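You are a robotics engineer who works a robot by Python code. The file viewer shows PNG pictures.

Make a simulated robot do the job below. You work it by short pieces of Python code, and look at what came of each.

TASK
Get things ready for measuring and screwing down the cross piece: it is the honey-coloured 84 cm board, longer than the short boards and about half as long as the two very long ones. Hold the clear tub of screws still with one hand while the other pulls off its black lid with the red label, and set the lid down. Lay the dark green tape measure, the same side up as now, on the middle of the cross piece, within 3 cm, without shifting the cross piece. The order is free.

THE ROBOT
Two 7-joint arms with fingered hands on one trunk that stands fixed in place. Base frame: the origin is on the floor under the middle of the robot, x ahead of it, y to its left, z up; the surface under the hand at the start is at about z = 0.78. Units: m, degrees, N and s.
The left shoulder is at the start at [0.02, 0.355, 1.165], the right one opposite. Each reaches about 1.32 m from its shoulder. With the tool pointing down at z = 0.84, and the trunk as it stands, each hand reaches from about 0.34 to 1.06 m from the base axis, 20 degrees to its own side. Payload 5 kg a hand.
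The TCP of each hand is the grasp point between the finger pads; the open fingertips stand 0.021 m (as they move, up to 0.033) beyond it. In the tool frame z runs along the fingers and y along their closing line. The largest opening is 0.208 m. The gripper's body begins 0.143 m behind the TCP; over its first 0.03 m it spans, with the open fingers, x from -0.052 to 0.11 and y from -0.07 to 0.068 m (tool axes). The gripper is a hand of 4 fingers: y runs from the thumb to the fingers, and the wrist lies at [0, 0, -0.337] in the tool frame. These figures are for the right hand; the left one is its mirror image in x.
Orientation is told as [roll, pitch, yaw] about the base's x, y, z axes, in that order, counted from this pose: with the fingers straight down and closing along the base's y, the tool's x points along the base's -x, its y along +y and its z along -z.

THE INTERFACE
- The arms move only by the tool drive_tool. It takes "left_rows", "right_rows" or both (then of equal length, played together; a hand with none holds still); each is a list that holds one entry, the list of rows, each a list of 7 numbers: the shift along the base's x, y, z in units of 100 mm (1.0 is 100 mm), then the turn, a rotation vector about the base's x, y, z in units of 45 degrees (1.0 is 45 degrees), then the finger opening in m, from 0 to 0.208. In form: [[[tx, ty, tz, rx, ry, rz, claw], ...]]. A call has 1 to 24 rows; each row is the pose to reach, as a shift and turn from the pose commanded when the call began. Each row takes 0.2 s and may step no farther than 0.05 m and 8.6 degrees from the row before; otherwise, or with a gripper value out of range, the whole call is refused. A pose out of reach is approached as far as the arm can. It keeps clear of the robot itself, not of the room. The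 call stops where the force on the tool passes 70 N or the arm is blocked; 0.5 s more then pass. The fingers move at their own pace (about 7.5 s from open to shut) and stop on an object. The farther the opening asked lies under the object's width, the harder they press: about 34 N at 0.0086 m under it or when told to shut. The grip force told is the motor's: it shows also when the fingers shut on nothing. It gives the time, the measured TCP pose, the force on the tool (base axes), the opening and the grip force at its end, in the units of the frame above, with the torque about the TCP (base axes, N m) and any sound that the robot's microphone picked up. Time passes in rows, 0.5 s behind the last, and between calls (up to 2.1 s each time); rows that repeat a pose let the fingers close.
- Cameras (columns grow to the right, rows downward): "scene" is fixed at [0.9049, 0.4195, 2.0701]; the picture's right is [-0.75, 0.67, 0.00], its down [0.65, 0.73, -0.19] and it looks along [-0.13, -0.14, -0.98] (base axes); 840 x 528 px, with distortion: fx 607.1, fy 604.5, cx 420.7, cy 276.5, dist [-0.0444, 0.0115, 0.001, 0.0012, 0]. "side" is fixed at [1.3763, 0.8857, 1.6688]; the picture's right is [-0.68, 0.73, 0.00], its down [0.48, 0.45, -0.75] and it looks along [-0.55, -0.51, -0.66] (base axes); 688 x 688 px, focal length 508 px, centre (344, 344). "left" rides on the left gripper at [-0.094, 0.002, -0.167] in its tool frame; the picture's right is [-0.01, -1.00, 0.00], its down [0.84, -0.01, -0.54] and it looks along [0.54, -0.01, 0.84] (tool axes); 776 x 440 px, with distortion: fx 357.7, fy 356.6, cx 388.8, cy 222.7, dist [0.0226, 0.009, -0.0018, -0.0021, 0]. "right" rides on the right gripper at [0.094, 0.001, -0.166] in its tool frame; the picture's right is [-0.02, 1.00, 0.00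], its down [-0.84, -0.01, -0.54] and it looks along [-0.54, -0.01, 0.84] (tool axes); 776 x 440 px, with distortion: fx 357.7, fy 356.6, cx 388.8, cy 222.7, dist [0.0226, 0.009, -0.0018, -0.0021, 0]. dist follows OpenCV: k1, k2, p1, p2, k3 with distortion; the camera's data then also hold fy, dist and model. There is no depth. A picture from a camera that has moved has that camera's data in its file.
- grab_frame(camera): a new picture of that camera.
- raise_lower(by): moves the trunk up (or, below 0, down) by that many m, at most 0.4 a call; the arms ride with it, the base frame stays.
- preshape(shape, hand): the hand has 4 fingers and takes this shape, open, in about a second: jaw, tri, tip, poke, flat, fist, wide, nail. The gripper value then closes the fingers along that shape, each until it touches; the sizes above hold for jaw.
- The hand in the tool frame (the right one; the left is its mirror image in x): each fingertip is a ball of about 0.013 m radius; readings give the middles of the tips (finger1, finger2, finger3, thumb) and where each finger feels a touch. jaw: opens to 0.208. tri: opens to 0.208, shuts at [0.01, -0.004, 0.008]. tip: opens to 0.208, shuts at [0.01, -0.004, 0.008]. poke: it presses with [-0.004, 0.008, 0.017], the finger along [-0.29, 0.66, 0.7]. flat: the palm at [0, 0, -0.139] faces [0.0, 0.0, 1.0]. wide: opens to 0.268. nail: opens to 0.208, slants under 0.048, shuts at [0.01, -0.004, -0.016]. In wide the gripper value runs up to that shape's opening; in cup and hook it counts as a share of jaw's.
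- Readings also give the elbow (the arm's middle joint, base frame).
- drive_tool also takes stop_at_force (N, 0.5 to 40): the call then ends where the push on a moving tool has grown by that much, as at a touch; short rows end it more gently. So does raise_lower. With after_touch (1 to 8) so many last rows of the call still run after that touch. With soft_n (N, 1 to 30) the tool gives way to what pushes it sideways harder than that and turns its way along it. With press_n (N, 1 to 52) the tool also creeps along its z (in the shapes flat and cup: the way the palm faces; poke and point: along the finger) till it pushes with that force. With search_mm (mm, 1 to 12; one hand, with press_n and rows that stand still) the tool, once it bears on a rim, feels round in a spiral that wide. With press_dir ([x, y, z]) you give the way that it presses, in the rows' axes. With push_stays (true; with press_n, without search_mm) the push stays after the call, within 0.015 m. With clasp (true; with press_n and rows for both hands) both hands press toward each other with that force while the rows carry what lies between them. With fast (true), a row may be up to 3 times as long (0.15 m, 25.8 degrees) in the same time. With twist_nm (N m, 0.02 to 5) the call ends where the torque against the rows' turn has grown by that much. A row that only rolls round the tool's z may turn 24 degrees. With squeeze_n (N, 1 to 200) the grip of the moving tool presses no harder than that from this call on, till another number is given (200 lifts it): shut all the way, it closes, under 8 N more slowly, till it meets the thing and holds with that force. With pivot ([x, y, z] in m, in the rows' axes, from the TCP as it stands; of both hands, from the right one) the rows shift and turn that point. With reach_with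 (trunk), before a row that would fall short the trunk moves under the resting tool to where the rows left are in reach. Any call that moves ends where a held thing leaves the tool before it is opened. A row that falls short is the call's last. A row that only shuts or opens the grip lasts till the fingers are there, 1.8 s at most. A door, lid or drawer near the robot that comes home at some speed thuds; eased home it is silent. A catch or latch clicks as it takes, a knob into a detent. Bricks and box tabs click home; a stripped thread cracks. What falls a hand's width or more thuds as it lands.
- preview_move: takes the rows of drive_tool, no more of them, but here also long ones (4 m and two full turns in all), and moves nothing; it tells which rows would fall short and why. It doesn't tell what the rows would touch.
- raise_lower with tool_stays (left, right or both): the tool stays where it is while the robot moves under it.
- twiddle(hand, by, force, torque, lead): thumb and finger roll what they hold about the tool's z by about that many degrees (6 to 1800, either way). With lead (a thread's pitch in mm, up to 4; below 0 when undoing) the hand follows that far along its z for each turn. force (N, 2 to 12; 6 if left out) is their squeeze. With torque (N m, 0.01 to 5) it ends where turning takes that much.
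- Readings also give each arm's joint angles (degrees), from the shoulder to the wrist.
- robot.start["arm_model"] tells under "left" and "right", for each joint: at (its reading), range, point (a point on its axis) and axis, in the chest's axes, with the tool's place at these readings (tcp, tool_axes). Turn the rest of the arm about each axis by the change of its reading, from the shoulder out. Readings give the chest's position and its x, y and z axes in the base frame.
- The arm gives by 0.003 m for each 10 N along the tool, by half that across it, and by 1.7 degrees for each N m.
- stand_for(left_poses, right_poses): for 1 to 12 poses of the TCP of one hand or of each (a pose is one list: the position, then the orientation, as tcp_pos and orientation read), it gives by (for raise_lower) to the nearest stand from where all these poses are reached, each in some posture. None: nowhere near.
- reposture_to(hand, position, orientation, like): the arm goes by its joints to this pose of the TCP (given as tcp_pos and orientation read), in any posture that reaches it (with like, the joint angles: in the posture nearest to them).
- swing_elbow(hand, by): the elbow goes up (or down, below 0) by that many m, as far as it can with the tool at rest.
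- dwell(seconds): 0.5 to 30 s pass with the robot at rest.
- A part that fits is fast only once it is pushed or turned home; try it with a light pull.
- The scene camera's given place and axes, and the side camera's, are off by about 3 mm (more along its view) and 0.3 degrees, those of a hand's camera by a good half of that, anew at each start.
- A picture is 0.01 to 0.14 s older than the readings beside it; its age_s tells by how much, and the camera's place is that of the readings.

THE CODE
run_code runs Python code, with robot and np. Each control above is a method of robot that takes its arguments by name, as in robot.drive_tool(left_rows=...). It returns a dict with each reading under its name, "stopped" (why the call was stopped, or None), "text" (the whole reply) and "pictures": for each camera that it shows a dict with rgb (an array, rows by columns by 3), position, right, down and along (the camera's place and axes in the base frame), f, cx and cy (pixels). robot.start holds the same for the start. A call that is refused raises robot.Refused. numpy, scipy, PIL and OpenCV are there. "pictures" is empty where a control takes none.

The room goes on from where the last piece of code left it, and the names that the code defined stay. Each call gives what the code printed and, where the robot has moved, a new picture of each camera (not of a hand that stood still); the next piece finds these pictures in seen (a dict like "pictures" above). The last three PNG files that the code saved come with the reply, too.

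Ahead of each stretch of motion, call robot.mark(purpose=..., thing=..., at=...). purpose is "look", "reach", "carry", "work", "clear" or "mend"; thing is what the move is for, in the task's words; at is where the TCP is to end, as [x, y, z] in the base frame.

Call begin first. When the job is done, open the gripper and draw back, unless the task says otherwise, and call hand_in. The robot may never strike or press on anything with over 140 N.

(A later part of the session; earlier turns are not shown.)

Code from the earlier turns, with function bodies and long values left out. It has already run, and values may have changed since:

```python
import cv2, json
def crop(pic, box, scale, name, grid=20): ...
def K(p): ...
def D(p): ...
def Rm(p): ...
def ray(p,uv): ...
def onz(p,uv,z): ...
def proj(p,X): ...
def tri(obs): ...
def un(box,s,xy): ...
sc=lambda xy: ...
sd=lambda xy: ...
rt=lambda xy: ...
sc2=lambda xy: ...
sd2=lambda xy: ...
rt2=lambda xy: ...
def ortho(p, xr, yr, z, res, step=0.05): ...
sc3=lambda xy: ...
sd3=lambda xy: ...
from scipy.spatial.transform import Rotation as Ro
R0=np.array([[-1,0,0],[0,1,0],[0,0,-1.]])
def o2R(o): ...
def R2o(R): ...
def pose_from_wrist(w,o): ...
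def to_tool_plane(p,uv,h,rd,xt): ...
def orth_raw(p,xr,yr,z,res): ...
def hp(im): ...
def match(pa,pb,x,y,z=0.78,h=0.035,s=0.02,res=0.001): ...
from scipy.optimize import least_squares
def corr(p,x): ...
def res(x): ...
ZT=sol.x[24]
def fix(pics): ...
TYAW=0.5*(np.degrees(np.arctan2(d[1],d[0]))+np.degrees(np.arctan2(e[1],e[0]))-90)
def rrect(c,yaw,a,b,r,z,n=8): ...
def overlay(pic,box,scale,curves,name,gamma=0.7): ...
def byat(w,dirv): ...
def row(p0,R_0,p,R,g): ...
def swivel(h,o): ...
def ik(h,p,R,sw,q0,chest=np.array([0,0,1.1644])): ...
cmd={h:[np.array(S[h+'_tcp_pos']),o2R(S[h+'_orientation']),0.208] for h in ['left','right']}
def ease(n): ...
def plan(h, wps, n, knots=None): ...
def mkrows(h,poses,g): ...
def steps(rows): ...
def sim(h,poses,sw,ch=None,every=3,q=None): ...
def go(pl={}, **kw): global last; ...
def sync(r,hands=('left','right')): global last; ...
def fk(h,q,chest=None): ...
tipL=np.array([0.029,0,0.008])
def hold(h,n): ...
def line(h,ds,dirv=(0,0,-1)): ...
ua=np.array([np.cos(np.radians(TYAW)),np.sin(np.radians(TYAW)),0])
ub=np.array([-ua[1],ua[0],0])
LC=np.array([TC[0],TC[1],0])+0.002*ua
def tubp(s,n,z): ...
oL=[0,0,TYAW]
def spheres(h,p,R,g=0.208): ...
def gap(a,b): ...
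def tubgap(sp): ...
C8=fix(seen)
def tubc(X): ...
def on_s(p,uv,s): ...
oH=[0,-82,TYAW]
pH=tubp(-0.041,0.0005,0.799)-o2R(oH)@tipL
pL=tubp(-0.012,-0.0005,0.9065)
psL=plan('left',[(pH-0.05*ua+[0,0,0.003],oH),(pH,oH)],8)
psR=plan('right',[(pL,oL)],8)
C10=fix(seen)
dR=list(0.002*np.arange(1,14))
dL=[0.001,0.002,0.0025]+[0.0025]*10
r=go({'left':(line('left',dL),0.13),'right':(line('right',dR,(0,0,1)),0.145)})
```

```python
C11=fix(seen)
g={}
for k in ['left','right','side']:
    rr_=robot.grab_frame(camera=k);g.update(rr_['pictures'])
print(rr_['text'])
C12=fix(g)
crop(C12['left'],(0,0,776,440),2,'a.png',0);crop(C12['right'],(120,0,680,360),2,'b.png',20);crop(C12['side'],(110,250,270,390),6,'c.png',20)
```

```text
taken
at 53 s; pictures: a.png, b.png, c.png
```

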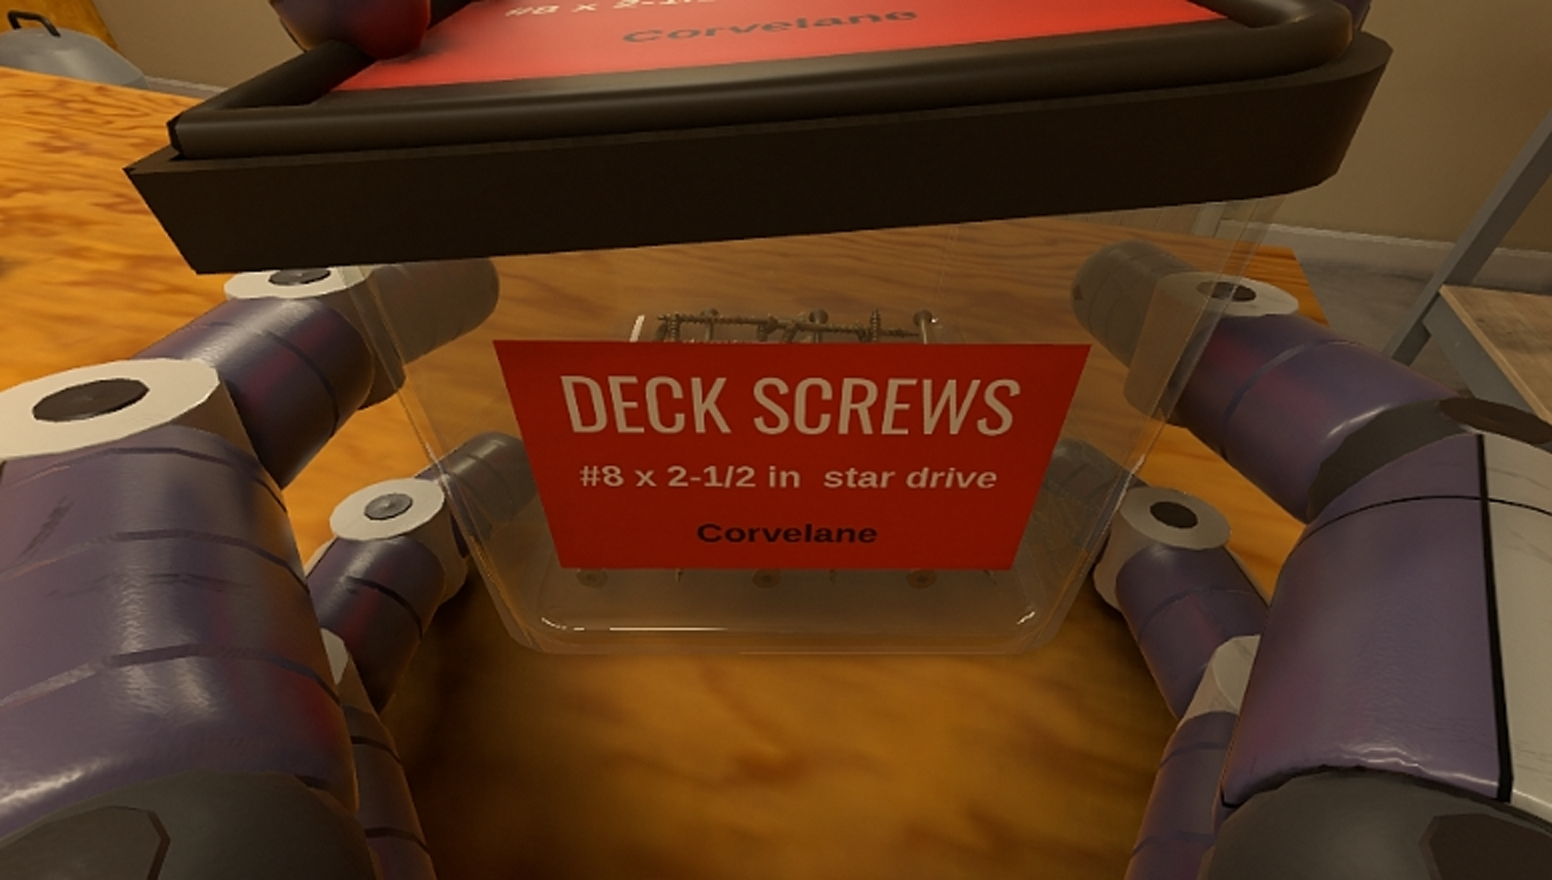

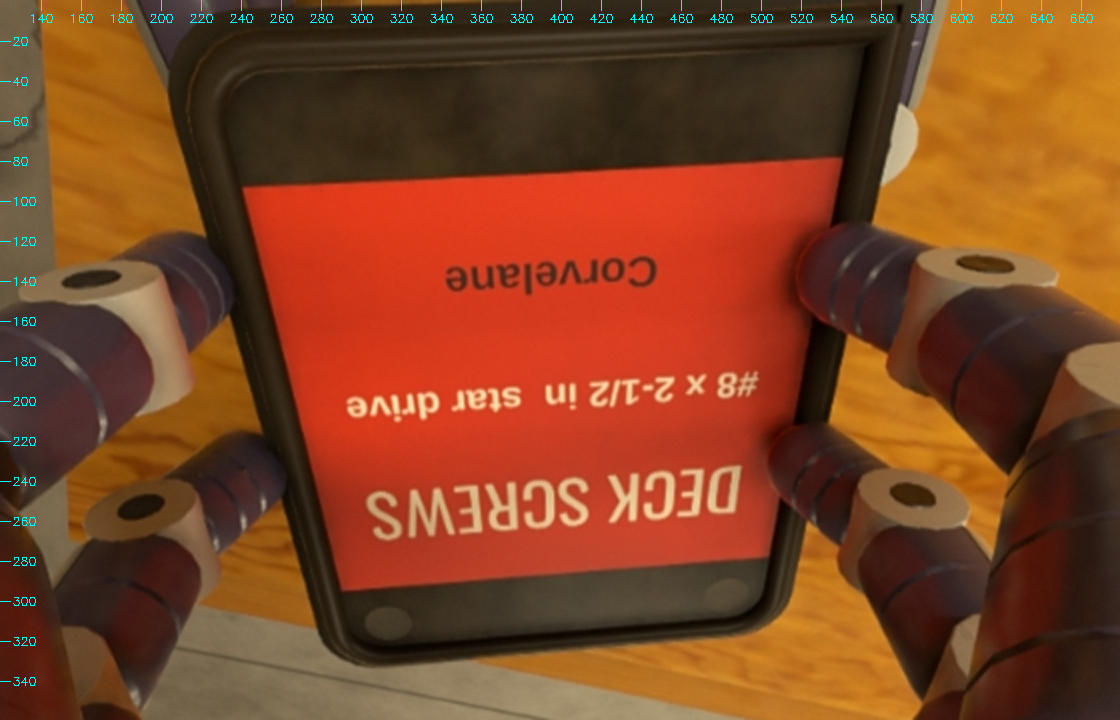

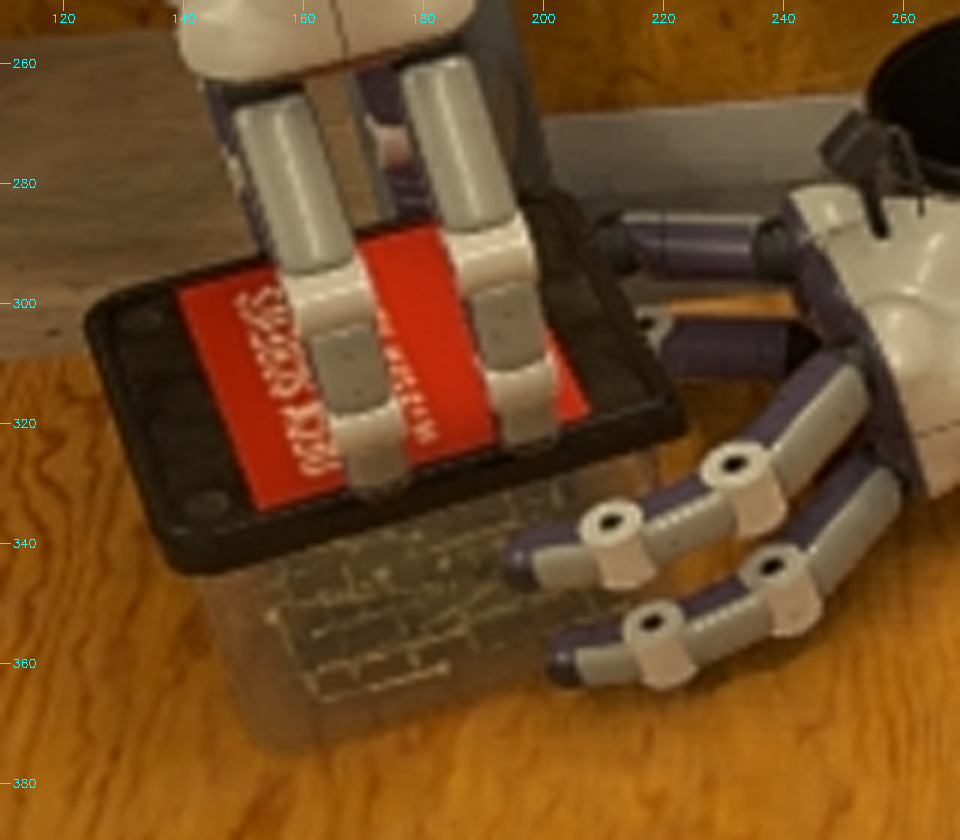

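```python
robot.mark(purpose='mend',thing='black lid with the red label',at=[float(v) for v in tubp(0,0,0.90)])
r=go({'right':(hold('right',1),0.2)})
gl=fix(robot.grab_frame(camera='left')['pictures']);crop(gl['left'],(0,0,776,440),2,'a.png',0)
```

```text
time: 54.1
left_tcp_pos: [0.8868, -0.0805, 0.8286]
left_orientation: [0.9, -82.4, -21.4]
left_ft_force: [0.0, 1.9, 4.7]
left_mean force: [-0.02, 0.95, 4.34]
left_moment: [-0.07, -0.04, 0.01]
left_gripper_width: 0.1447
left_finger_force: 35.0
left_shape: jaw
left_fingertips: [[-0.0296, 0.0846, 0.0089], [0.0295, 0.0835, 0.0079], [0.0286, -0.0862, 0.0085], [-0.0304, -0.087, 0.0084]]
left_touch: [[-0.0301, 0.0761, 0.0091], [0.0291, 0.0739, 0.0076], [0.0283, -0.0772, 0.0086], [-0.0293, -0.0781, 0.0081]]
left_joint angles: [87.1, 12.7, -120.9, 97.7, -12.9, -66.8, -149.9]
left_elbow: [0.522, 0.4369, 1.1212]
right_tcp_pos: [0.9152, -0.0934, 0.9324]
right_orientation: [0.0, 0.1, -20.4]
right_ft_force: [0.6, -0.1, -0.5]
right_mean force: [0.08, 0.17, -0.36]
right_moment: [-0.01, -0.01, 0.02]
right_gripper_width: 0.1988
right_finger_force: 0.0
right_shape: jaw
right_fingertips: [[0.0291, 0.1135, 0.0083], [-0.0297, 0.1129, 0.0089], [-0.0285, -0.1131, 0.0084], [0.029, -0.1122, 0.0078]]
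right_joint angles: [98.8, 4.4, -95.4, 43.1, -80.7, 93.1, 149.0]
right_elbow: [0.5261, -0.3596, 1.2358]
right joints allow a turn about the tool's z of: [20.0, -320.0]
trunk travel left (down, up): [-0.543, 0.078]
chest position: [0.0011, 0.0006, 1.1634]
chest axes: [[1.0, 0.0, -0.0017], [0.0, 1.0, -0.0001], [0.0017, 0.0001, 1.0]]
at 54 s; pictures: scene, right, side, a.png
```

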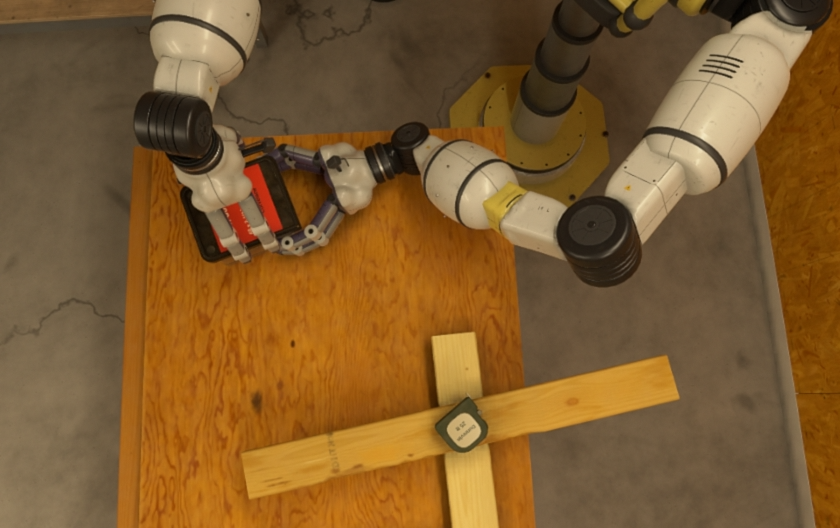

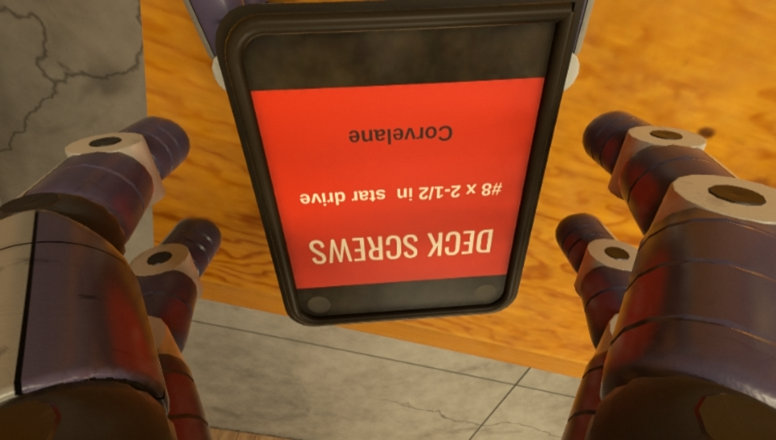

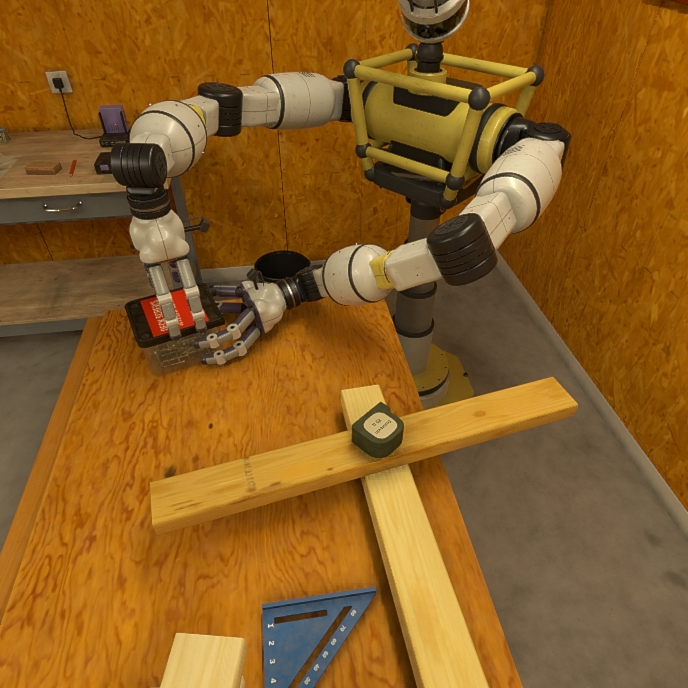

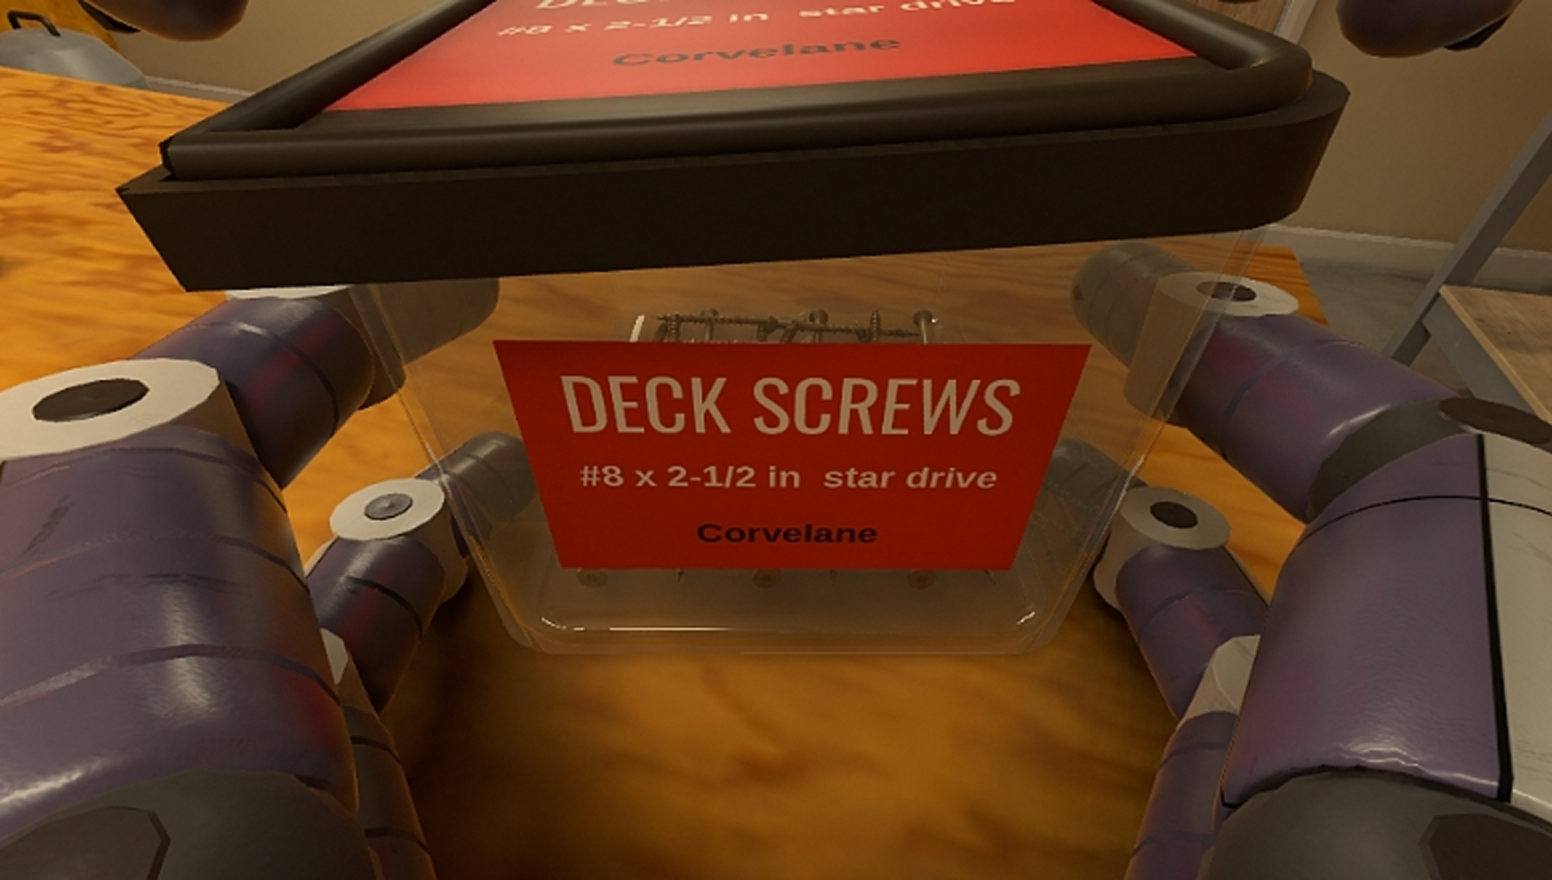

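```python
C13=fix(seen)
def label_corners(pic,box=None):
    im=pic['rgb'].astype(float);m=((im[...,0]>110)&(im[...,0]>2.6*im[...,1])).astype(np.uint8)
    if box is not None:
        mm=np.zeros_like(m);mm[box[1]:box[3],box[0]:box[2]]=1;m*=mm
    cs,_=cv2.findContours(m,cv2.RETR_EXTERNAL,cv2.CHAIN_APPROX_NONE);c=max(cs,key=cv2.contourArea)
    return cv2.approxPolyDP(cv2.convexHull(c),6,True)[:,0]
print(label_corners(C13['right']),label_corners(C8['right']))
LM=np.array([[0.0636,-0.0727,0],[-0.0677,-0.0727,0],[-0.0677,0.0727,0],[0.0636,0.0727,0],[0.080,-0.06,0],[0.080,0.06,0]])
RT=np.stack([ua,ub,[0,0,1]],1)
def lidpose(obs,x0=np.zeros(6)):
    def f(x):
        R=RT@Ro.from_rotvec(x[3:]).as_matrix();t=tubp(x[0],x[1],0.9066+x[2])
        return np.concatenate([proj(p,R@LM[i]+t)[0]-uv for p,i,uv in obs])
    s=least_squares(f,x0,x_scale=0.01);print('shift',s.x[:3],'rot',np.degrees(s.x[3:]),'res',s.fun.round(1));return s.x
def assign(cs,guess): return [cs[np.linalg.norm(cs-g_,axis=1).argmin()] for g_ in guess]
c=assign(label_corners(C13['right']),[(296,289),(251,91),(544,78),(506,274)])
obs=[(C13['right'],i,uv) for i,uv in enumerate(c)]+[(C13['right'],4,(319,304)),(C13['right'],5,(485,291)),(gl['left'],1,(597,28)),(gl['left'],2,(163,54.5))]
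xl=lidpose(obs)
c=assign(label_corners(C10['right']),[(272,305),(217,97),(545,93),(500,303)])
x10=lidpose([(C10['right'],i,uv) for i,uv in enumerate(c)]+[(C10['left'],1,(611,60)),(C10['left'],2,(181,55))])
```

```text
[[542  78]
 [503 272]
 [297 286]
 [252  91]] [[514  74]
 [482 251]
 [295 253]
 [261  75]]
shift [0.0005 0.007  0.0031] rot [-3.6427  0.7104  1.5762] res [ 0.3  1.8 -2.4  3.  -3.9  0.7 -0.9  1.1 -0.1 -1.  -2.9  0.1  0.2  1.1 -5.9  1.7]
shift [ 0.0012 -0.0027 -0.002 ] rot [-0.1392  1.7704 -0.262 ] res [-0.4 -1.4 -0.5 -0.6 -2.3  1.   2.1  0.6 -0.4 -0.6 -0.8  0.4]
at 54 s; pictures: none, as the robot has not moved
```

```python
def refine_quad(pic,q,w=5):
    im=pic['rgb'].astype(np.float32);sg=im[...,0]-im[...,1];q=np.array(q,float);L=[]
    for i in range(4):
        a,b=q[i],q[(i+1)%4];d=(b-a)/np.linalg.norm(b-a);n=np.array([-d[1],d[0]]);pts=[]
        for t in np.linspace(0.08,0.92,40):
            ts=np.arange(-w,w+.01,0.25);P=(a+(b-a)*t+ts[:,None]*n).astype(np.float32)
            v=cv2.remap(sg,P[None,:,0],P[None,:,1],cv2.INTER_LINEAR)[0];gv=np.abs(np.gradient(v))**3;pts.append(a+(b-a)*t+n*(gv@ts)/gv.sum())
        u=cv2.undistortPoints(np.array(pts)[:,None],K(pic),D(pic))[:,0]
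        vx,vy,x0,y0=cv2.fitLine((u*400).astype(np.float32),cv2.DIST_HUBER,0,.01,.01)[:,0];L.append(np.cross([x0/400,y0/400,1],[vx,vy,0]))
    out=[]
    for i in range(4):
        p=np.cross(L[i-1],L[i]);p=p/p[2];out.append(cv2.projectPoints(p[None].astype(float),np.zeros(3),np.zeros(3),K(pic),D(pic))[0][0,0])
    return np.array(out)
c8=refine_quad(C8['right'],[(295.5,255),(259.5,74.5),(515.5,72),(485,253.5)]);lidpose([(C8['right'],i,uv) for i,uv in enumerate(c8)])
c10=refine_quad(C10['right'],[(272,305),(217,97),(545,93),(500,303)]);lidpose([(C10['right'],i,uv) for i,uv in enumerate(c10)])
c13=refine_quad(C13['right'],[(296,289),(251,91),(544,78),(506,274)]);print(c13);xl=lidpose([(C13['right'],i,uv) for i,uv in enumerate(c13)])
def lidcurves(x):
    R=RT@Ro.from_rotvec(x[3:]).as_matrix();t=tubp(x[0],x[1],0.9066+x[2])
    return [rrect([0,0],0,0.1015,0.083,0.018,z)@R.T+t for z in (0,-0.014)]
overlay(gl['left'],(0,0,776,250),2,lidcurves(xl),'a.png');overlay(C13['side'],(110,250,270,390),6,lidcurves(xl),'b.png')
```

```text
shift [-0.0003  0.0004  0.0008] rot [-0.1708  0.7438 -0.074 ] res [ 0.8  0.3 -0.1 -0.2  0.1 -0.1 -0.7  0.2]
shift [-0.     -0.0017  0.0014] rot [-0.0597  0.8354  0.2306] res [ 0.9  0.3 -0.2 -0.3  0.1 -0.1 -0.8  0.3]
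[[296.1144 288.4128]
 [249.9088  90.5768]
 [544.3755  76.7196]
 [505.7917 273.8819]]
shift [-0.0015  0.0084  0.0064] rot [-3.8123  0.703   1.2243] res [ 0.9  0.2 -0.2 -0.2  0.1 -0.2 -0.8  0.4]
at 54 s; pictures: a.png, b.png
```

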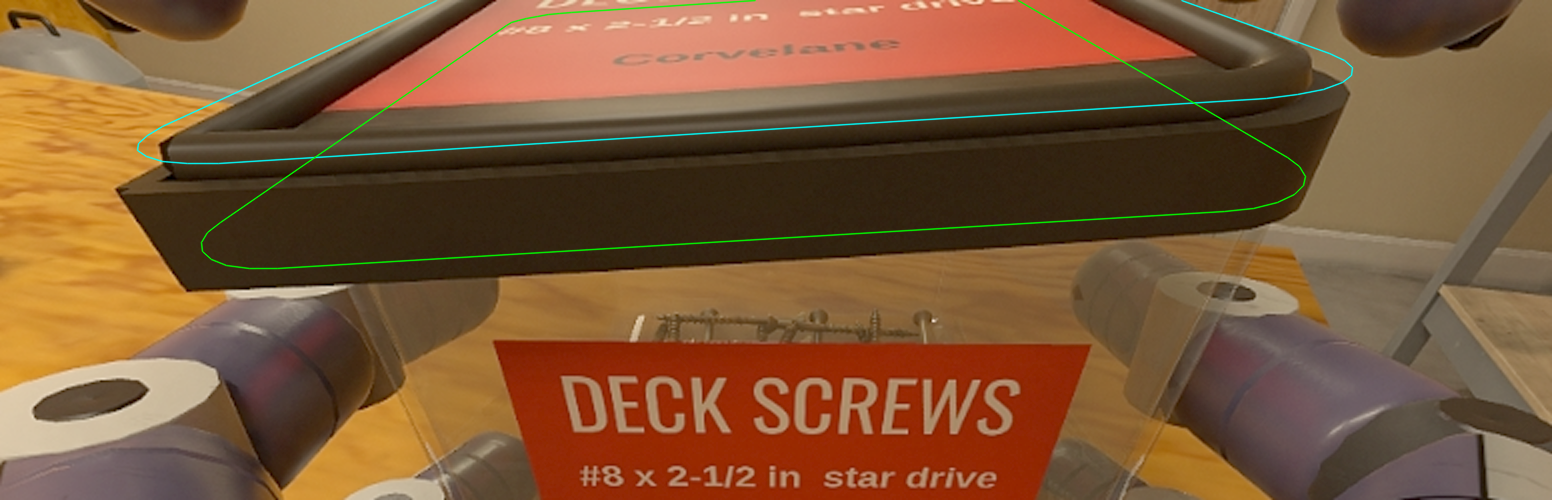

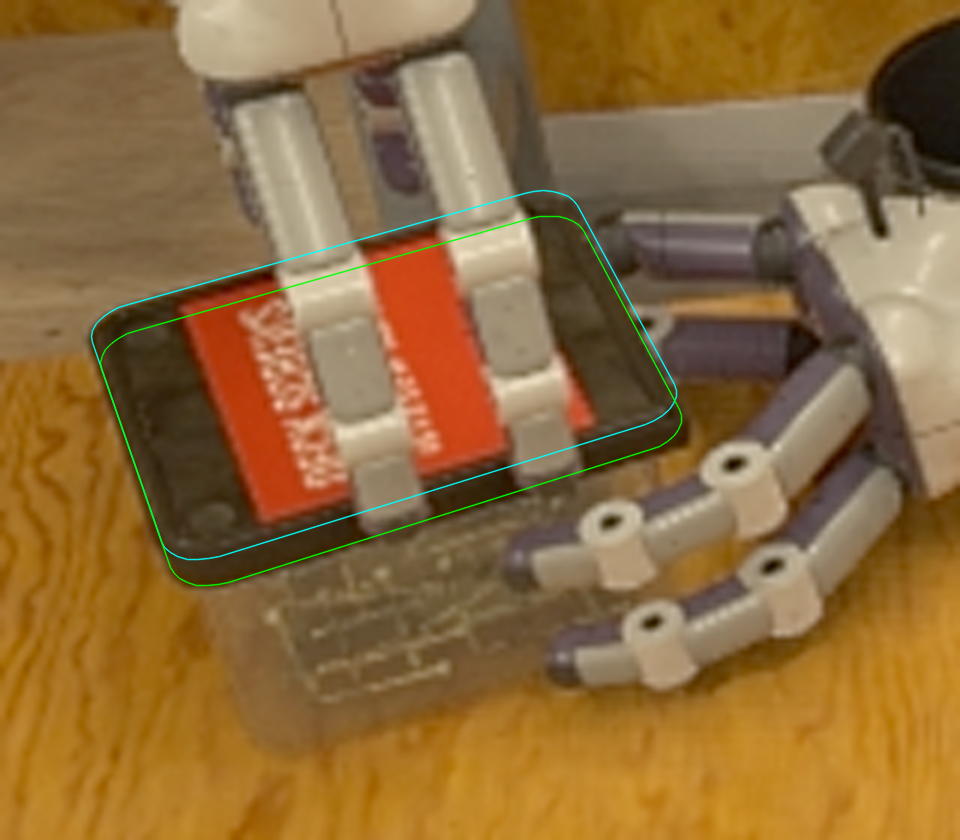

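```python
Rlid=RT@Ro.from_rotvec(np.radians([-3.7,0,1.2])).as_matrix();tlid=tubp(-0.001,0.008,0.9066+0.005)
Rg=Rlid@R0;pG=tlid+Rlid@np.array([0,0,-0.0095+0.0085]);print(pG,R2o(Rg))
robot.mark(purpose='mend',thing='black lid with the red label',at=[float(v) for v in pG])
ps=plan('right',[(pG,R2o(Rg))],6)
r=go({'right':(ps+[ps[-1]],[0.2]*5+[0.192,0.145])})
gl=fix(robot.grab_frame(camera='left')['pictures']);crop(gl['left'],(0,0,776,440),2,'a.png',0)
```

```text
[ 0.9294 -0.0903  0.9106] [ -3.6997   0.0387 -19.3632]
time: 56.8
left_tcp_pos: [0.8867, -0.0806, 0.8286]
left_orientation: [0.9, -82.3, -21.3]
left_ft_force: [0.3, 1.1, 3.0]
left_moment: [-0.09, -0.03, 0.0]
left_gripper_width: 0.1448
left_finger_force: 34.3
left_shape: jaw
left_fingertips: [[-0.0296, 0.0846, 0.0089], [0.0295, 0.0835, 0.0079], [0.0286, -0.0862, 0.0085], [-0.0304, -0.087, 0.0084]]
left_touch: [[-0.0299, 0.0762, 0.0095], [0.0288, 0.0744, 0.0072], [0.0289, -0.0766, 0.0081], [-0.0305, -0.0775, 0.0074]]
left_joint angles: [87.2, 12.7, -120.9, 97.8, -12.8, -66.8, -149.9]
left_elbow: [0.522, 0.4369, 1.1212]
right_tcp_pos: [0.9295, -0.0912, 0.9104]
right_orientation: [-3.6, 0.3, -19.4]
right_ft_force: [-0.2, 0.5, 0.5]
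right_moment: [-0.02, 0.15, 0.04]
right_gripper_width: 0.1622
right_finger_force: 34.3
right_shape: jaw
right_fingertips: [[0.0291, 0.0915, 0.0089], [-0.0296, 0.0907, 0.0089], [-0.0286, -0.0957, 0.0072], [0.0294, -0.0952, 0.0093]]
right_touch: [[0.0295, 0.0821, 0.009], [-0.0286, 0.0822, 0.0095], [-0.0288, -0.0861, 0.0086], [0.0289, -0.0861, 0.0064]]
right_joint angles: [97.2, -2.3, -97.1, 31.1, -81.8, 95.2, 142.6]
right_elbow: [0.5237, -0.2972, 1.2235]
right joints allow a turn about the tool's z of: [30.0, -310.0]
trunk travel left (down, up): [-0.543, 0.078]
chest position: [0.001, 0.0005, 1.1634]
chest axes: [[1.0, 0.0, -0.0017], [0.0, 1.0, 0.0], [0.0017, 0.0, 1.0]]
at 57 s; pictures: scene, right, side, a.png
```

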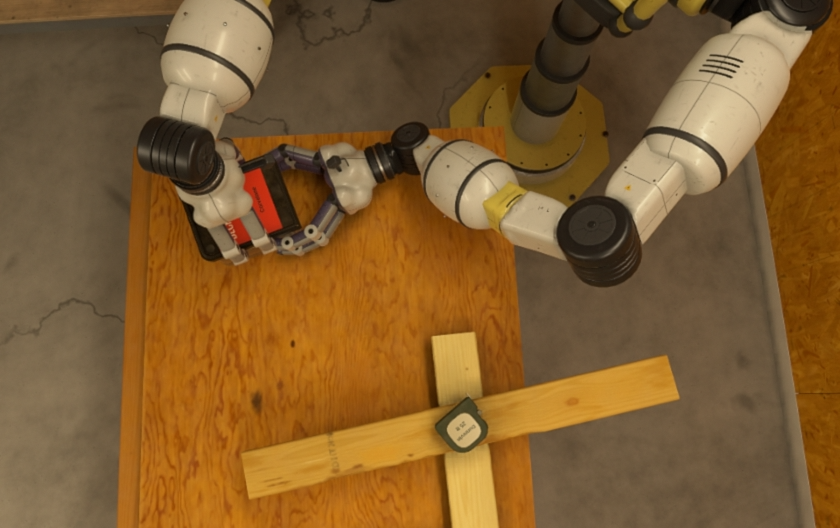

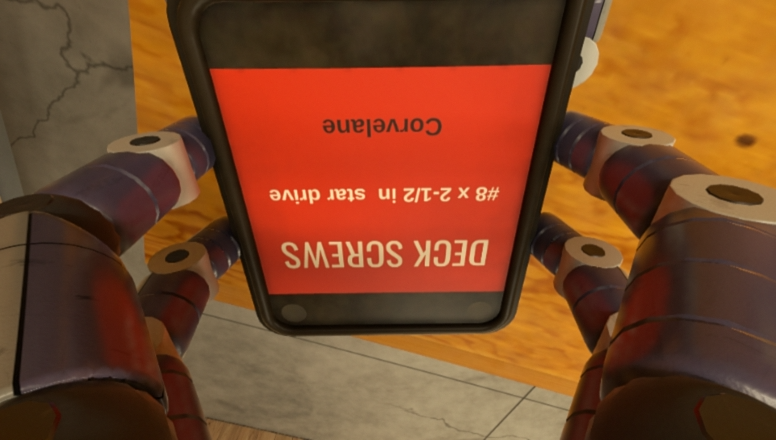

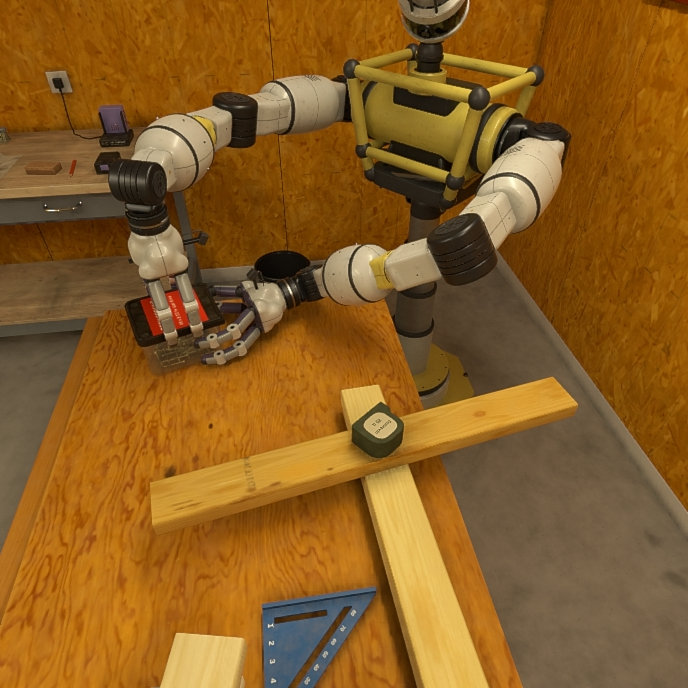

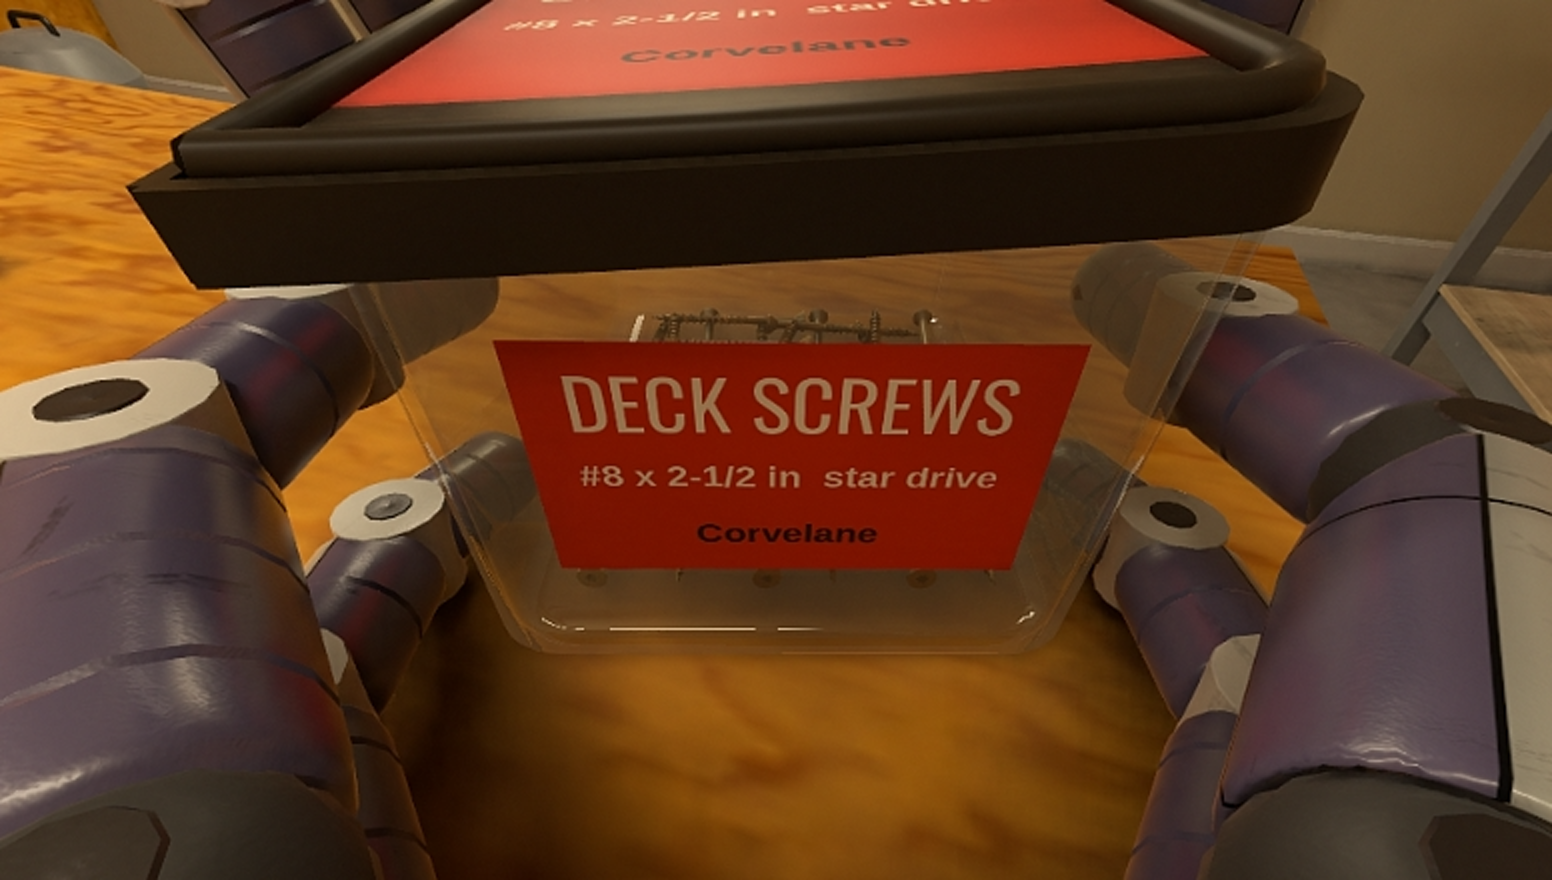

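```python
pU=pG+[0,0,0.05]
robot.mark(purpose='work',thing='black lid with the red label',at=[float(v) for v in pU])
ps=plan('right',[(pG+[0,0,0.018],[-1.8,0,-19.4]),(pU,[0,0,-19.4])],10,knots=[0,0.55,1])
r=go({'right':(ps,0.145)})
gl=fix(robot.grab_frame(camera='left')['pictures']);crop(gl['left'],(0,0,776,440),1,'a.png',0)
```

```text
time: 59.3
left_tcp_pos: [0.8867, -0.0806, 0.8286]
left_orientation: [0.8, -82.3, -21.3]
left_ft_force: [0.1, -1.5, 4.1]
left_moment: [-0.06, -0.02, 0.03]
left_gripper_width: 0.1449
left_finger_force: 34.1
left_shape: jaw
left_fingertips: [[-0.0296, 0.0846, 0.0089], [0.0295, 0.0835, 0.0079], [0.0286, -0.0862, 0.0085], [-0.0304, -0.087, 0.0084]]
left_touch: [[-0.0302, 0.0765, 0.0097], [0.029, 0.0741, 0.0081], [0.0287, -0.0773, 0.0078], [-0.0305, -0.0779, 0.0083]]
left_joint angles: [87.2, 12.7, -120.9, 97.8, -12.8, -66.8, -150.0]
left_elbow: [0.522, 0.4369, 1.1212]
right_tcp_pos: [0.9302, -0.0913, 0.9597]
right_orientation: [-0.2, 0.4, -19.3]
right_ft_force: [0.2, -0.9, -0.4]
right_moment: [-0.03, -0.03, 0.0]
right_gripper_width: 0.1618
right_finger_force: 33.9
right_shape: jaw
right_fingertips: [[0.0291, 0.0915, 0.0089], [-0.0296, 0.0907, 0.0089], [-0.0286, -0.0957, 0.0072], [0.0282, -0.0952, 0.0098]]
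right_touch: [[0.029, 0.0808, 0.0085], [-0.0291, 0.0823, 0.0083], [-0.0291, -0.0857, 0.0075], [0.0291, -0.0858, 0.0073]]
right_joint angles: [99.9, 0.3, -95.0, 34.2, -80.3, 95.7, 143.4]
right_elbow: [0.5234, -0.3217, 1.248]
right joints allow a turn about the tool's z of: [30.0, -310.0]
trunk travel left (down, up): [-0.543, 0.078]
chest position: [0.0011, 0.0006, 1.1634]
chest axes: [[1.0, 0.0, -0.0018], [0.0, 1.0, -0.0001], [0.0018, 0.0001, 1.0]]
at 59 s; pictures: scene, right, side, a.png
```

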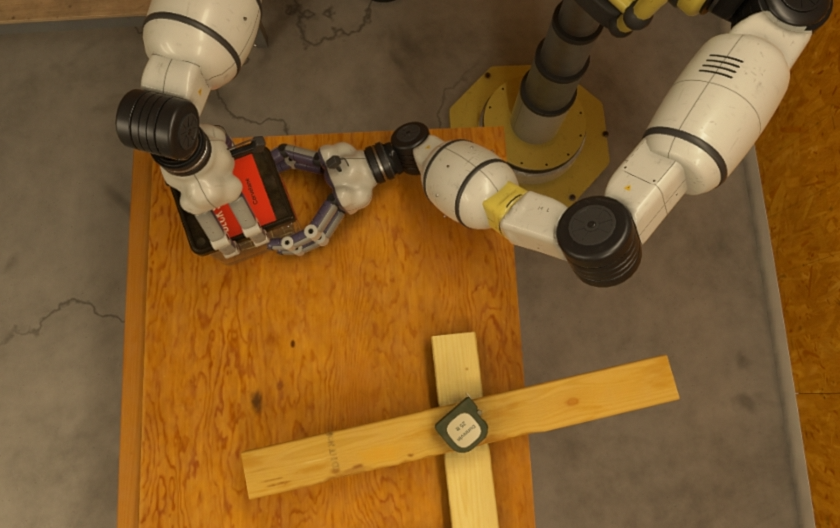

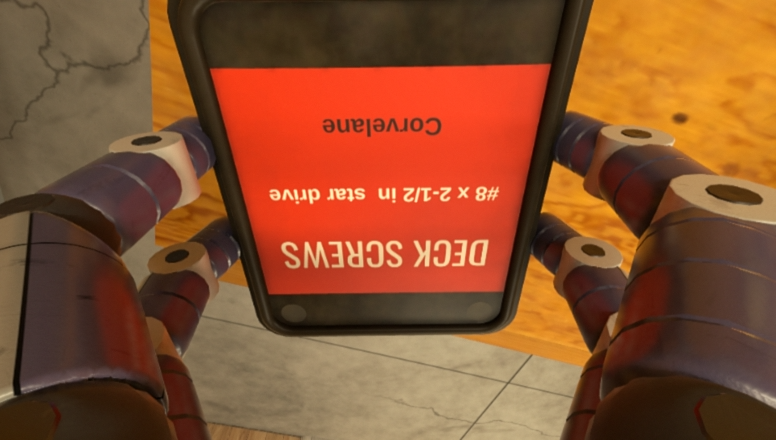

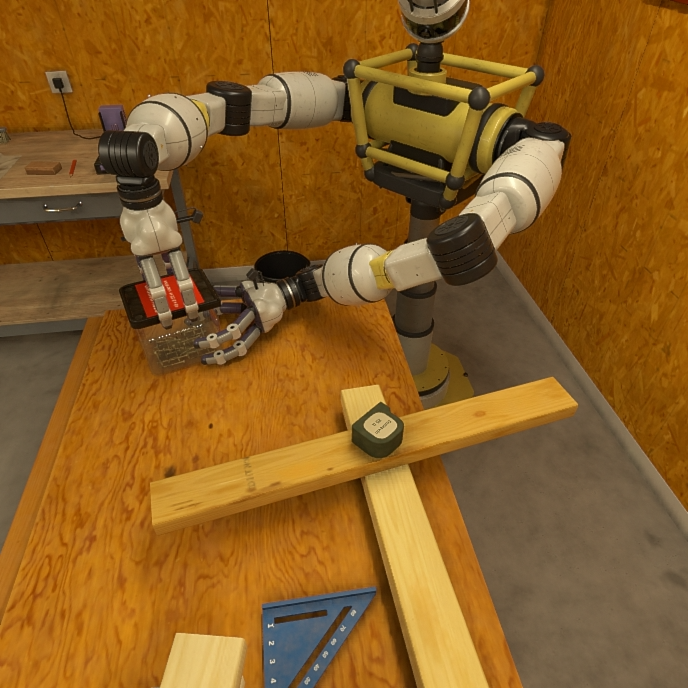

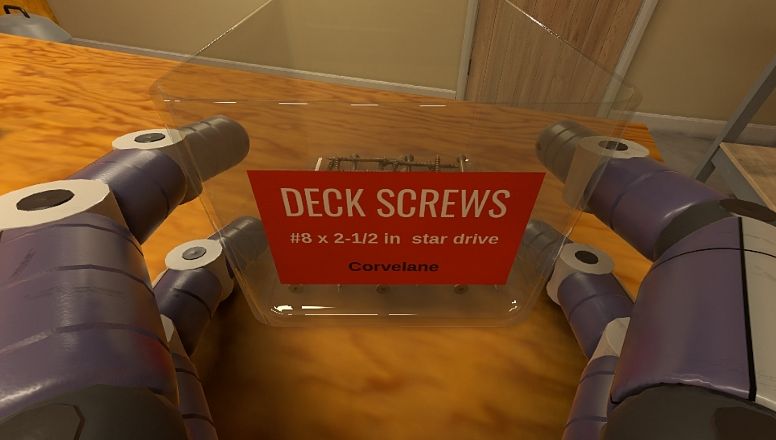

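```python
C14=fix(seen)
c14=refine_quad(C14['right'],[(268,293),(210,69),(552,65),(503,291)]);x14=lidpose([(C14['right'],i,uv) for i,uv in enumerate(c14)],np.array([0,0,0.05,0,0,0]))
pS=tubp(-0.25,0.08,ZT+0.0215);oS=[0,0,-19.4];print(pS)
pl0=cmd['left'][0];pLend=np.array([0.76,0.39,1.08])
psL=plan('left',[(pl0-0.06*ua+[0,0,0.008],oH),(pl0-0.115*ua+0.02*ub+[0,0,0.06],oH),([0.765,0.2,1.03],[0,-82,-21]),(pLend,[0,-82,-21])],18,knots=[0,0.15,0.33,0.72,1])
psL=psL+[psL[-1]]*5
psR=hold('right',7)+plan('right',[(tubp(-0.19,0.06,0.958),oS),(pS+[0.003,0,0.10],oS),(pS+[0,0,0.013],oS)],16)
print(steps(mkrows('left',psL,0.208)),steps(mkrows('right',psR,0.145)))
sim('left',psL[:18],None,every=3);sim('right',psR[7:],None,every=4)
lidsp=np.array([[x,y,0.006,0.012] for x in np.linspace(-0.095,0.095,11) for y in np.linspace(-0.077,0.077,9)])
def rsp(p,R): return np.vstack([spheres('right',p,R,0.165),np.c_[lidsp[:,:3]@R.T+p,lidsp[:,3]]])
print(np.array([gap(spheres('left',*a),rsp(*b)) for a,b in zip(psL,psR)]).round(3))
def tubgap2(sp):
    d=sp[:,:3]-LC;q=np.c_[abs(d@ua)-0.095,abs(d@ub)-0.077,sp[:,2]-0.903];return (np.linalg.norm(np.maximum(q,0),axis=1)-sp[:,3]).min()
print(np.array([tubgap2(spheres('left',*a)) for a in psL]).round(3));print(np.array([tubgap2(rsp(*a)) for a in psR]).round(3))
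print(robot.preview_move(left_rows=[mkrows('left',psL,0.208)],right_rows=[mkrows('right',psR,0.145)])['text'])
```

```text
shift [0.0006 0.0052 0.0553] rot [-0.4926 -0.0573  1.151 ] res [ 1.2  0.4 -0.2 -0.4  0.  -0.1 -0.9  0.4]
[0.7216 0.0647 0.7998]
(np.float64(0.051), np.float64(0.1)) (np.float64(0.0322), np.float64(0.0))
0 [ 0.8786 -0.0799  0.8265] [  87.   13. -121.   99.  -13.  -68. -150.] 0.0 elb [0.5233 0.4385 1.118 ] wr [0.5661 0.0373 0.8734] 21
3 [ 0.8245 -0.0579  0.8363] [  88.   16. -122.  108.  -13.  -74. -151.] 0.0 elb [0.5189 0.4647 1.1247] wr [0.512  0.0593 0.8833] 20
6 [ 0.7819 -0.0103  0.8988] [  93.   22. -121.  120.  -11.  -77. -154.] 0.0 elb [0.5048 0.5205 1.1702] wr [0.4693 0.107  0.9457] 20
9 [0.7699 0.0993 0.9792] [ 103.   37. -123.  131.  -10.  -70. -156.] 0.0 elb [0.4392 0.6407 1.2351] wr [0.458  0.2181 1.0261] 22
12 [0.7638 0.2296 1.0407] [ 113.   57. -127.  136.   -9.  -55. -160.] 0.0 elb [0.3113 0.7652 1.26  ] wr [0.4522 0.3492 1.0877] 19
15 [0.7604 0.3541 1.0742] [ 122.   75. -132.  135.   -6.  -36. -169.] 0.0 elb [0.1712 0.84   1.2282] wr [0.4487 0.4738 1.1211] 12
17 [0.76 0.39 1.08] [ 125.   79. -133.  134.   -3.  -31. -173.] 0.0 elb [0.1347 0.8517 1.2118] wr [0.4483 0.5096 1.1269] 9
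0 [ 0.9225 -0.0856  0.9606] [100.   2. -95.  38. -80.  95. 146.] 0.0 elb [ 0.5243 -0.3342  1.2496] wr [ 0.9225 -0.0855  1.2978] 7
4 [ 0.8407 -0.0285  0.96  ] [101.   6. -94.  58. -79.  94. 161.] 0.0 elb [ 0.5223 -0.3749  1.2607] wr [ 0.8407 -0.0284  1.2972] 8
8 [0.76   0.034  0.9542] [102.   6. -93.  70. -78.  92. 173.] 0.0 elb [ 0.5212 -0.3723  1.2668] wr [0.76   0.034  1.2914] 8
12 [0.7224 0.0647 0.8589] [ 97.   5. -96.  76. -82.  86. 180.] 0.0 elb [ 0.5286 -0.3648  1.2223] wr [0.7224 0.0647 1.1961] 9
15 [0.7216 0.0647 0.8128] [ 95.   5. -98.  76. -84.  84. 180.] 0.0 elb [ 0.5308 -0.3642  1.1985] wr [0.7216 0.0647 1.15  ] 9
[0.063 0.065 0.066 0.068 0.062 0.051 0.044 0.043 0.048 0.046 0.037 0.038 0.045 0.066 0.082 0.093 0.098 0.107 0.117 0.132 0.133 0.135 0.133]
[0.004 0.008 0.015 0.024 0.03  0.04  0.052 0.071 0.089 0.114 0.141 0.167 0.196 0.23  0.268 0.297 0.318 0.328 0.328 0.328 0.328 0.328 0.328]
[0.038 0.038 0.038 0.038 0.038 0.038 0.038 0.037 0.037 0.037 0.036 0.036 0.036 0.038 0.037 0.035 0.033 0.041 0.045 0.046 0.046 0.046 0.046]
every row is in reach
left fingertips at the last pose, as now bent (base frame): [[0.803, 0.465, 1.107], [0.794, 0.467, 1.05], [0.733, 0.308, 1.05], [0.741, 0.304, 1.108]]
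right fingertips at the last pose, as now bent (base frame): [[0.724, 0.16, 0.803], [0.779, 0.141, 0.803], [0.717, -0.034, 0.804], [0.663, -0.015, 0.802]]
at 59 s; pictures: scene, side
```

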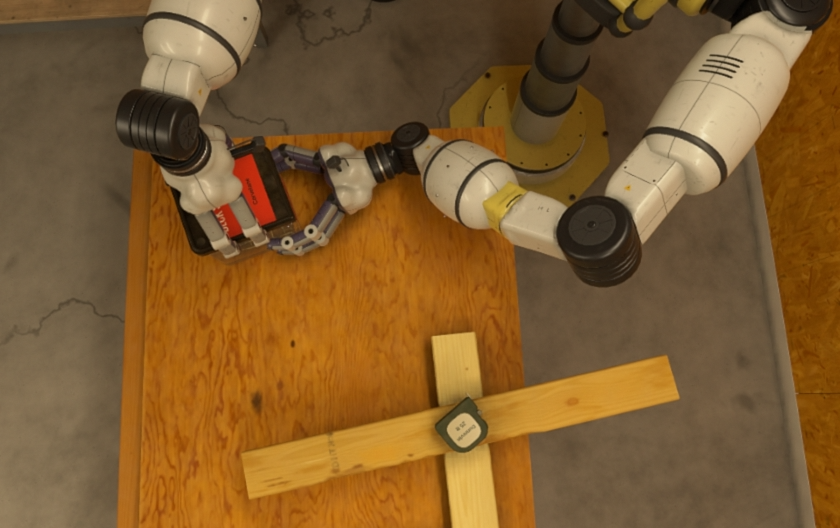

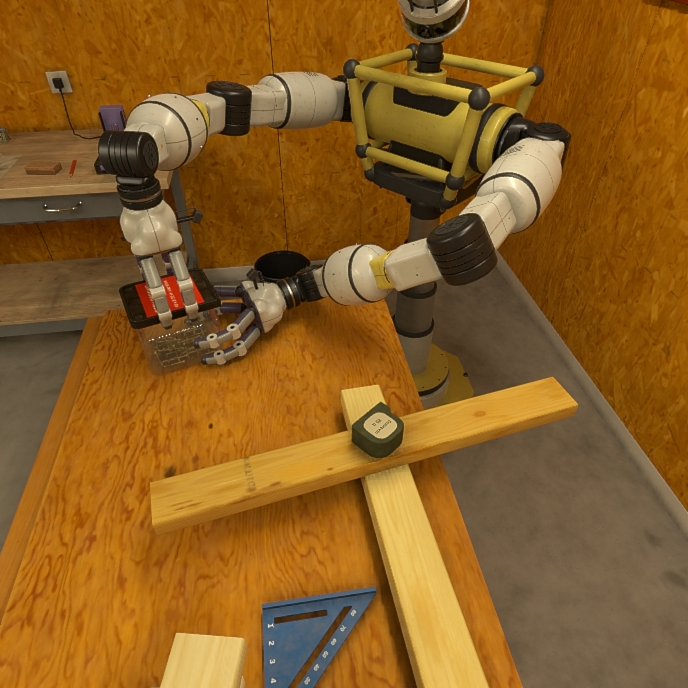

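```python
pLend=np.array([0.77,0.37,1.06])
robot.mark(purpose='clear',thing='clear tub of screws',at=[float(v) for v in pLend])
psL=plan('left',[(pl0-0.06*ua+[0,0,0.008],oH),(pl0-0.115*ua+0.02*ub+[0,0,0.06],oH),([0.772,0.2,1.015],[0,-83,-19]),(pLend,[0,-84,-17])],18,knots=[0,0.15,0.33,0.73,1])
ps=hold('left',1)+psL;rl=mkrows('left',ps,0.208);print(steps(rl));sim('left',psL,None,every=6)
t=robot.preview_move(left_rows=[rl])['text'];print(t)
if t.startswith('every row') and steps(rl)[0]<0.05:
    r=go({'left':(ps,0.208)})
```

```text
(np.float64(0.0482), np.float64(0.6))
0 [ 0.8786 -0.0799  0.8265] [  87.   13. -121.   99.  -13.  -68. -150.] 0.0 elb [0.5233 0.4385 1.118 ] wr [0.5661 0.0373 0.8734] 21
6 [ 0.7829 -0.0105  0.8979] [  93.   22. -121.  120.  -11.  -77. -154.] 0.0 elb [0.505  0.52   1.1695] wr [0.4703 0.1066 0.9447] 20
12 [0.7716 0.222  1.0227] [ 109.   53. -127.  135.  -12.  -60. -157.] 0.0 elb [0.3384 0.7468 1.2506] wr [0.4548 0.3298 1.0632] 20
17 [0.77 0.37 1.06] [ 118.   74. -131.  135.  -12.  -42. -164.] 0.0 elb [0.1837 0.8368 1.2217] wr [0.4494 0.468  1.0953] 13
every row is in reach
left fingertips at the last pose, as now bent (base frame): [[0.806, 0.448, 1.088], [0.799, 0.449, 1.03], [0.75, 0.286, 1.03], [0.756, 0.283, 1.089]]
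time: 65.4
left_tcp_pos: [0.7693, 0.3713, 1.0597]
left_orientation: [1.3, -83.9, -18.3]
left_ft_force: [-0.1, -0.1, 0.2]
left_moment: [0.04, 0.01, 0.01]
left_gripper_width: 0.2077
left_finger_force: 0.1
left_shape: jaw
left_fingertips: [[-0.0293, 0.1166, 0.0092], [0.0292, 0.117, 0.0081], [0.0289, -0.1156, 0.0097], [-0.0299, -0.1168, 0.0083]]
left_joint angles: [118.4, 73.7, -131.1, 134.6, -12.2, -41.8, -164.2]
left_elbow: [0.18, 0.8366, 1.2211]
right_tcp_pos: [0.9301, -0.0913, 0.9596]
right_orientation: [-0.1, 0.3, -19.4]
right_ft_force: [-0.1, 0.1, -0.3]
right_moment: [0.01, 0.0, 0.0]
right_gripper_width: 0.1615
right_finger_force: 34.2
right_shape: jaw
right_fingertips: [[0.0291, 0.0923, 0.0093], [-0.0286, 0.092, 0.0085], [-0.0286, -0.0957, 0.0072], [0.0292, -0.0949, 0.0088]]
right_touch: [[0.0288, 0.0818, 0.0086], [-0.0289, 0.0823, 0.0087], [-0.028, -0.0864, 0.0071], [0.0289, -0.0862, 0.0066]]
right_joint angles: [100.0, 0.4, -94.9, 34.5, -80.3, 95.7, 143.6]
right_elbow: [0.52, -0.3232, 1.2473]
left joints allow a turn about the tool's z of: [10.0, -360.0]
trunk travel left (down, up): [-0.542, 0.079]
chest position: [0.0, -0.0002, 1.1627]
chest axes: [[1.0, 0.0, -0.0019], [0.0, 1.0, 0.0], [0.0019, 0.0, 1.0]]
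at 65 s; pictures: scene, left, side
```

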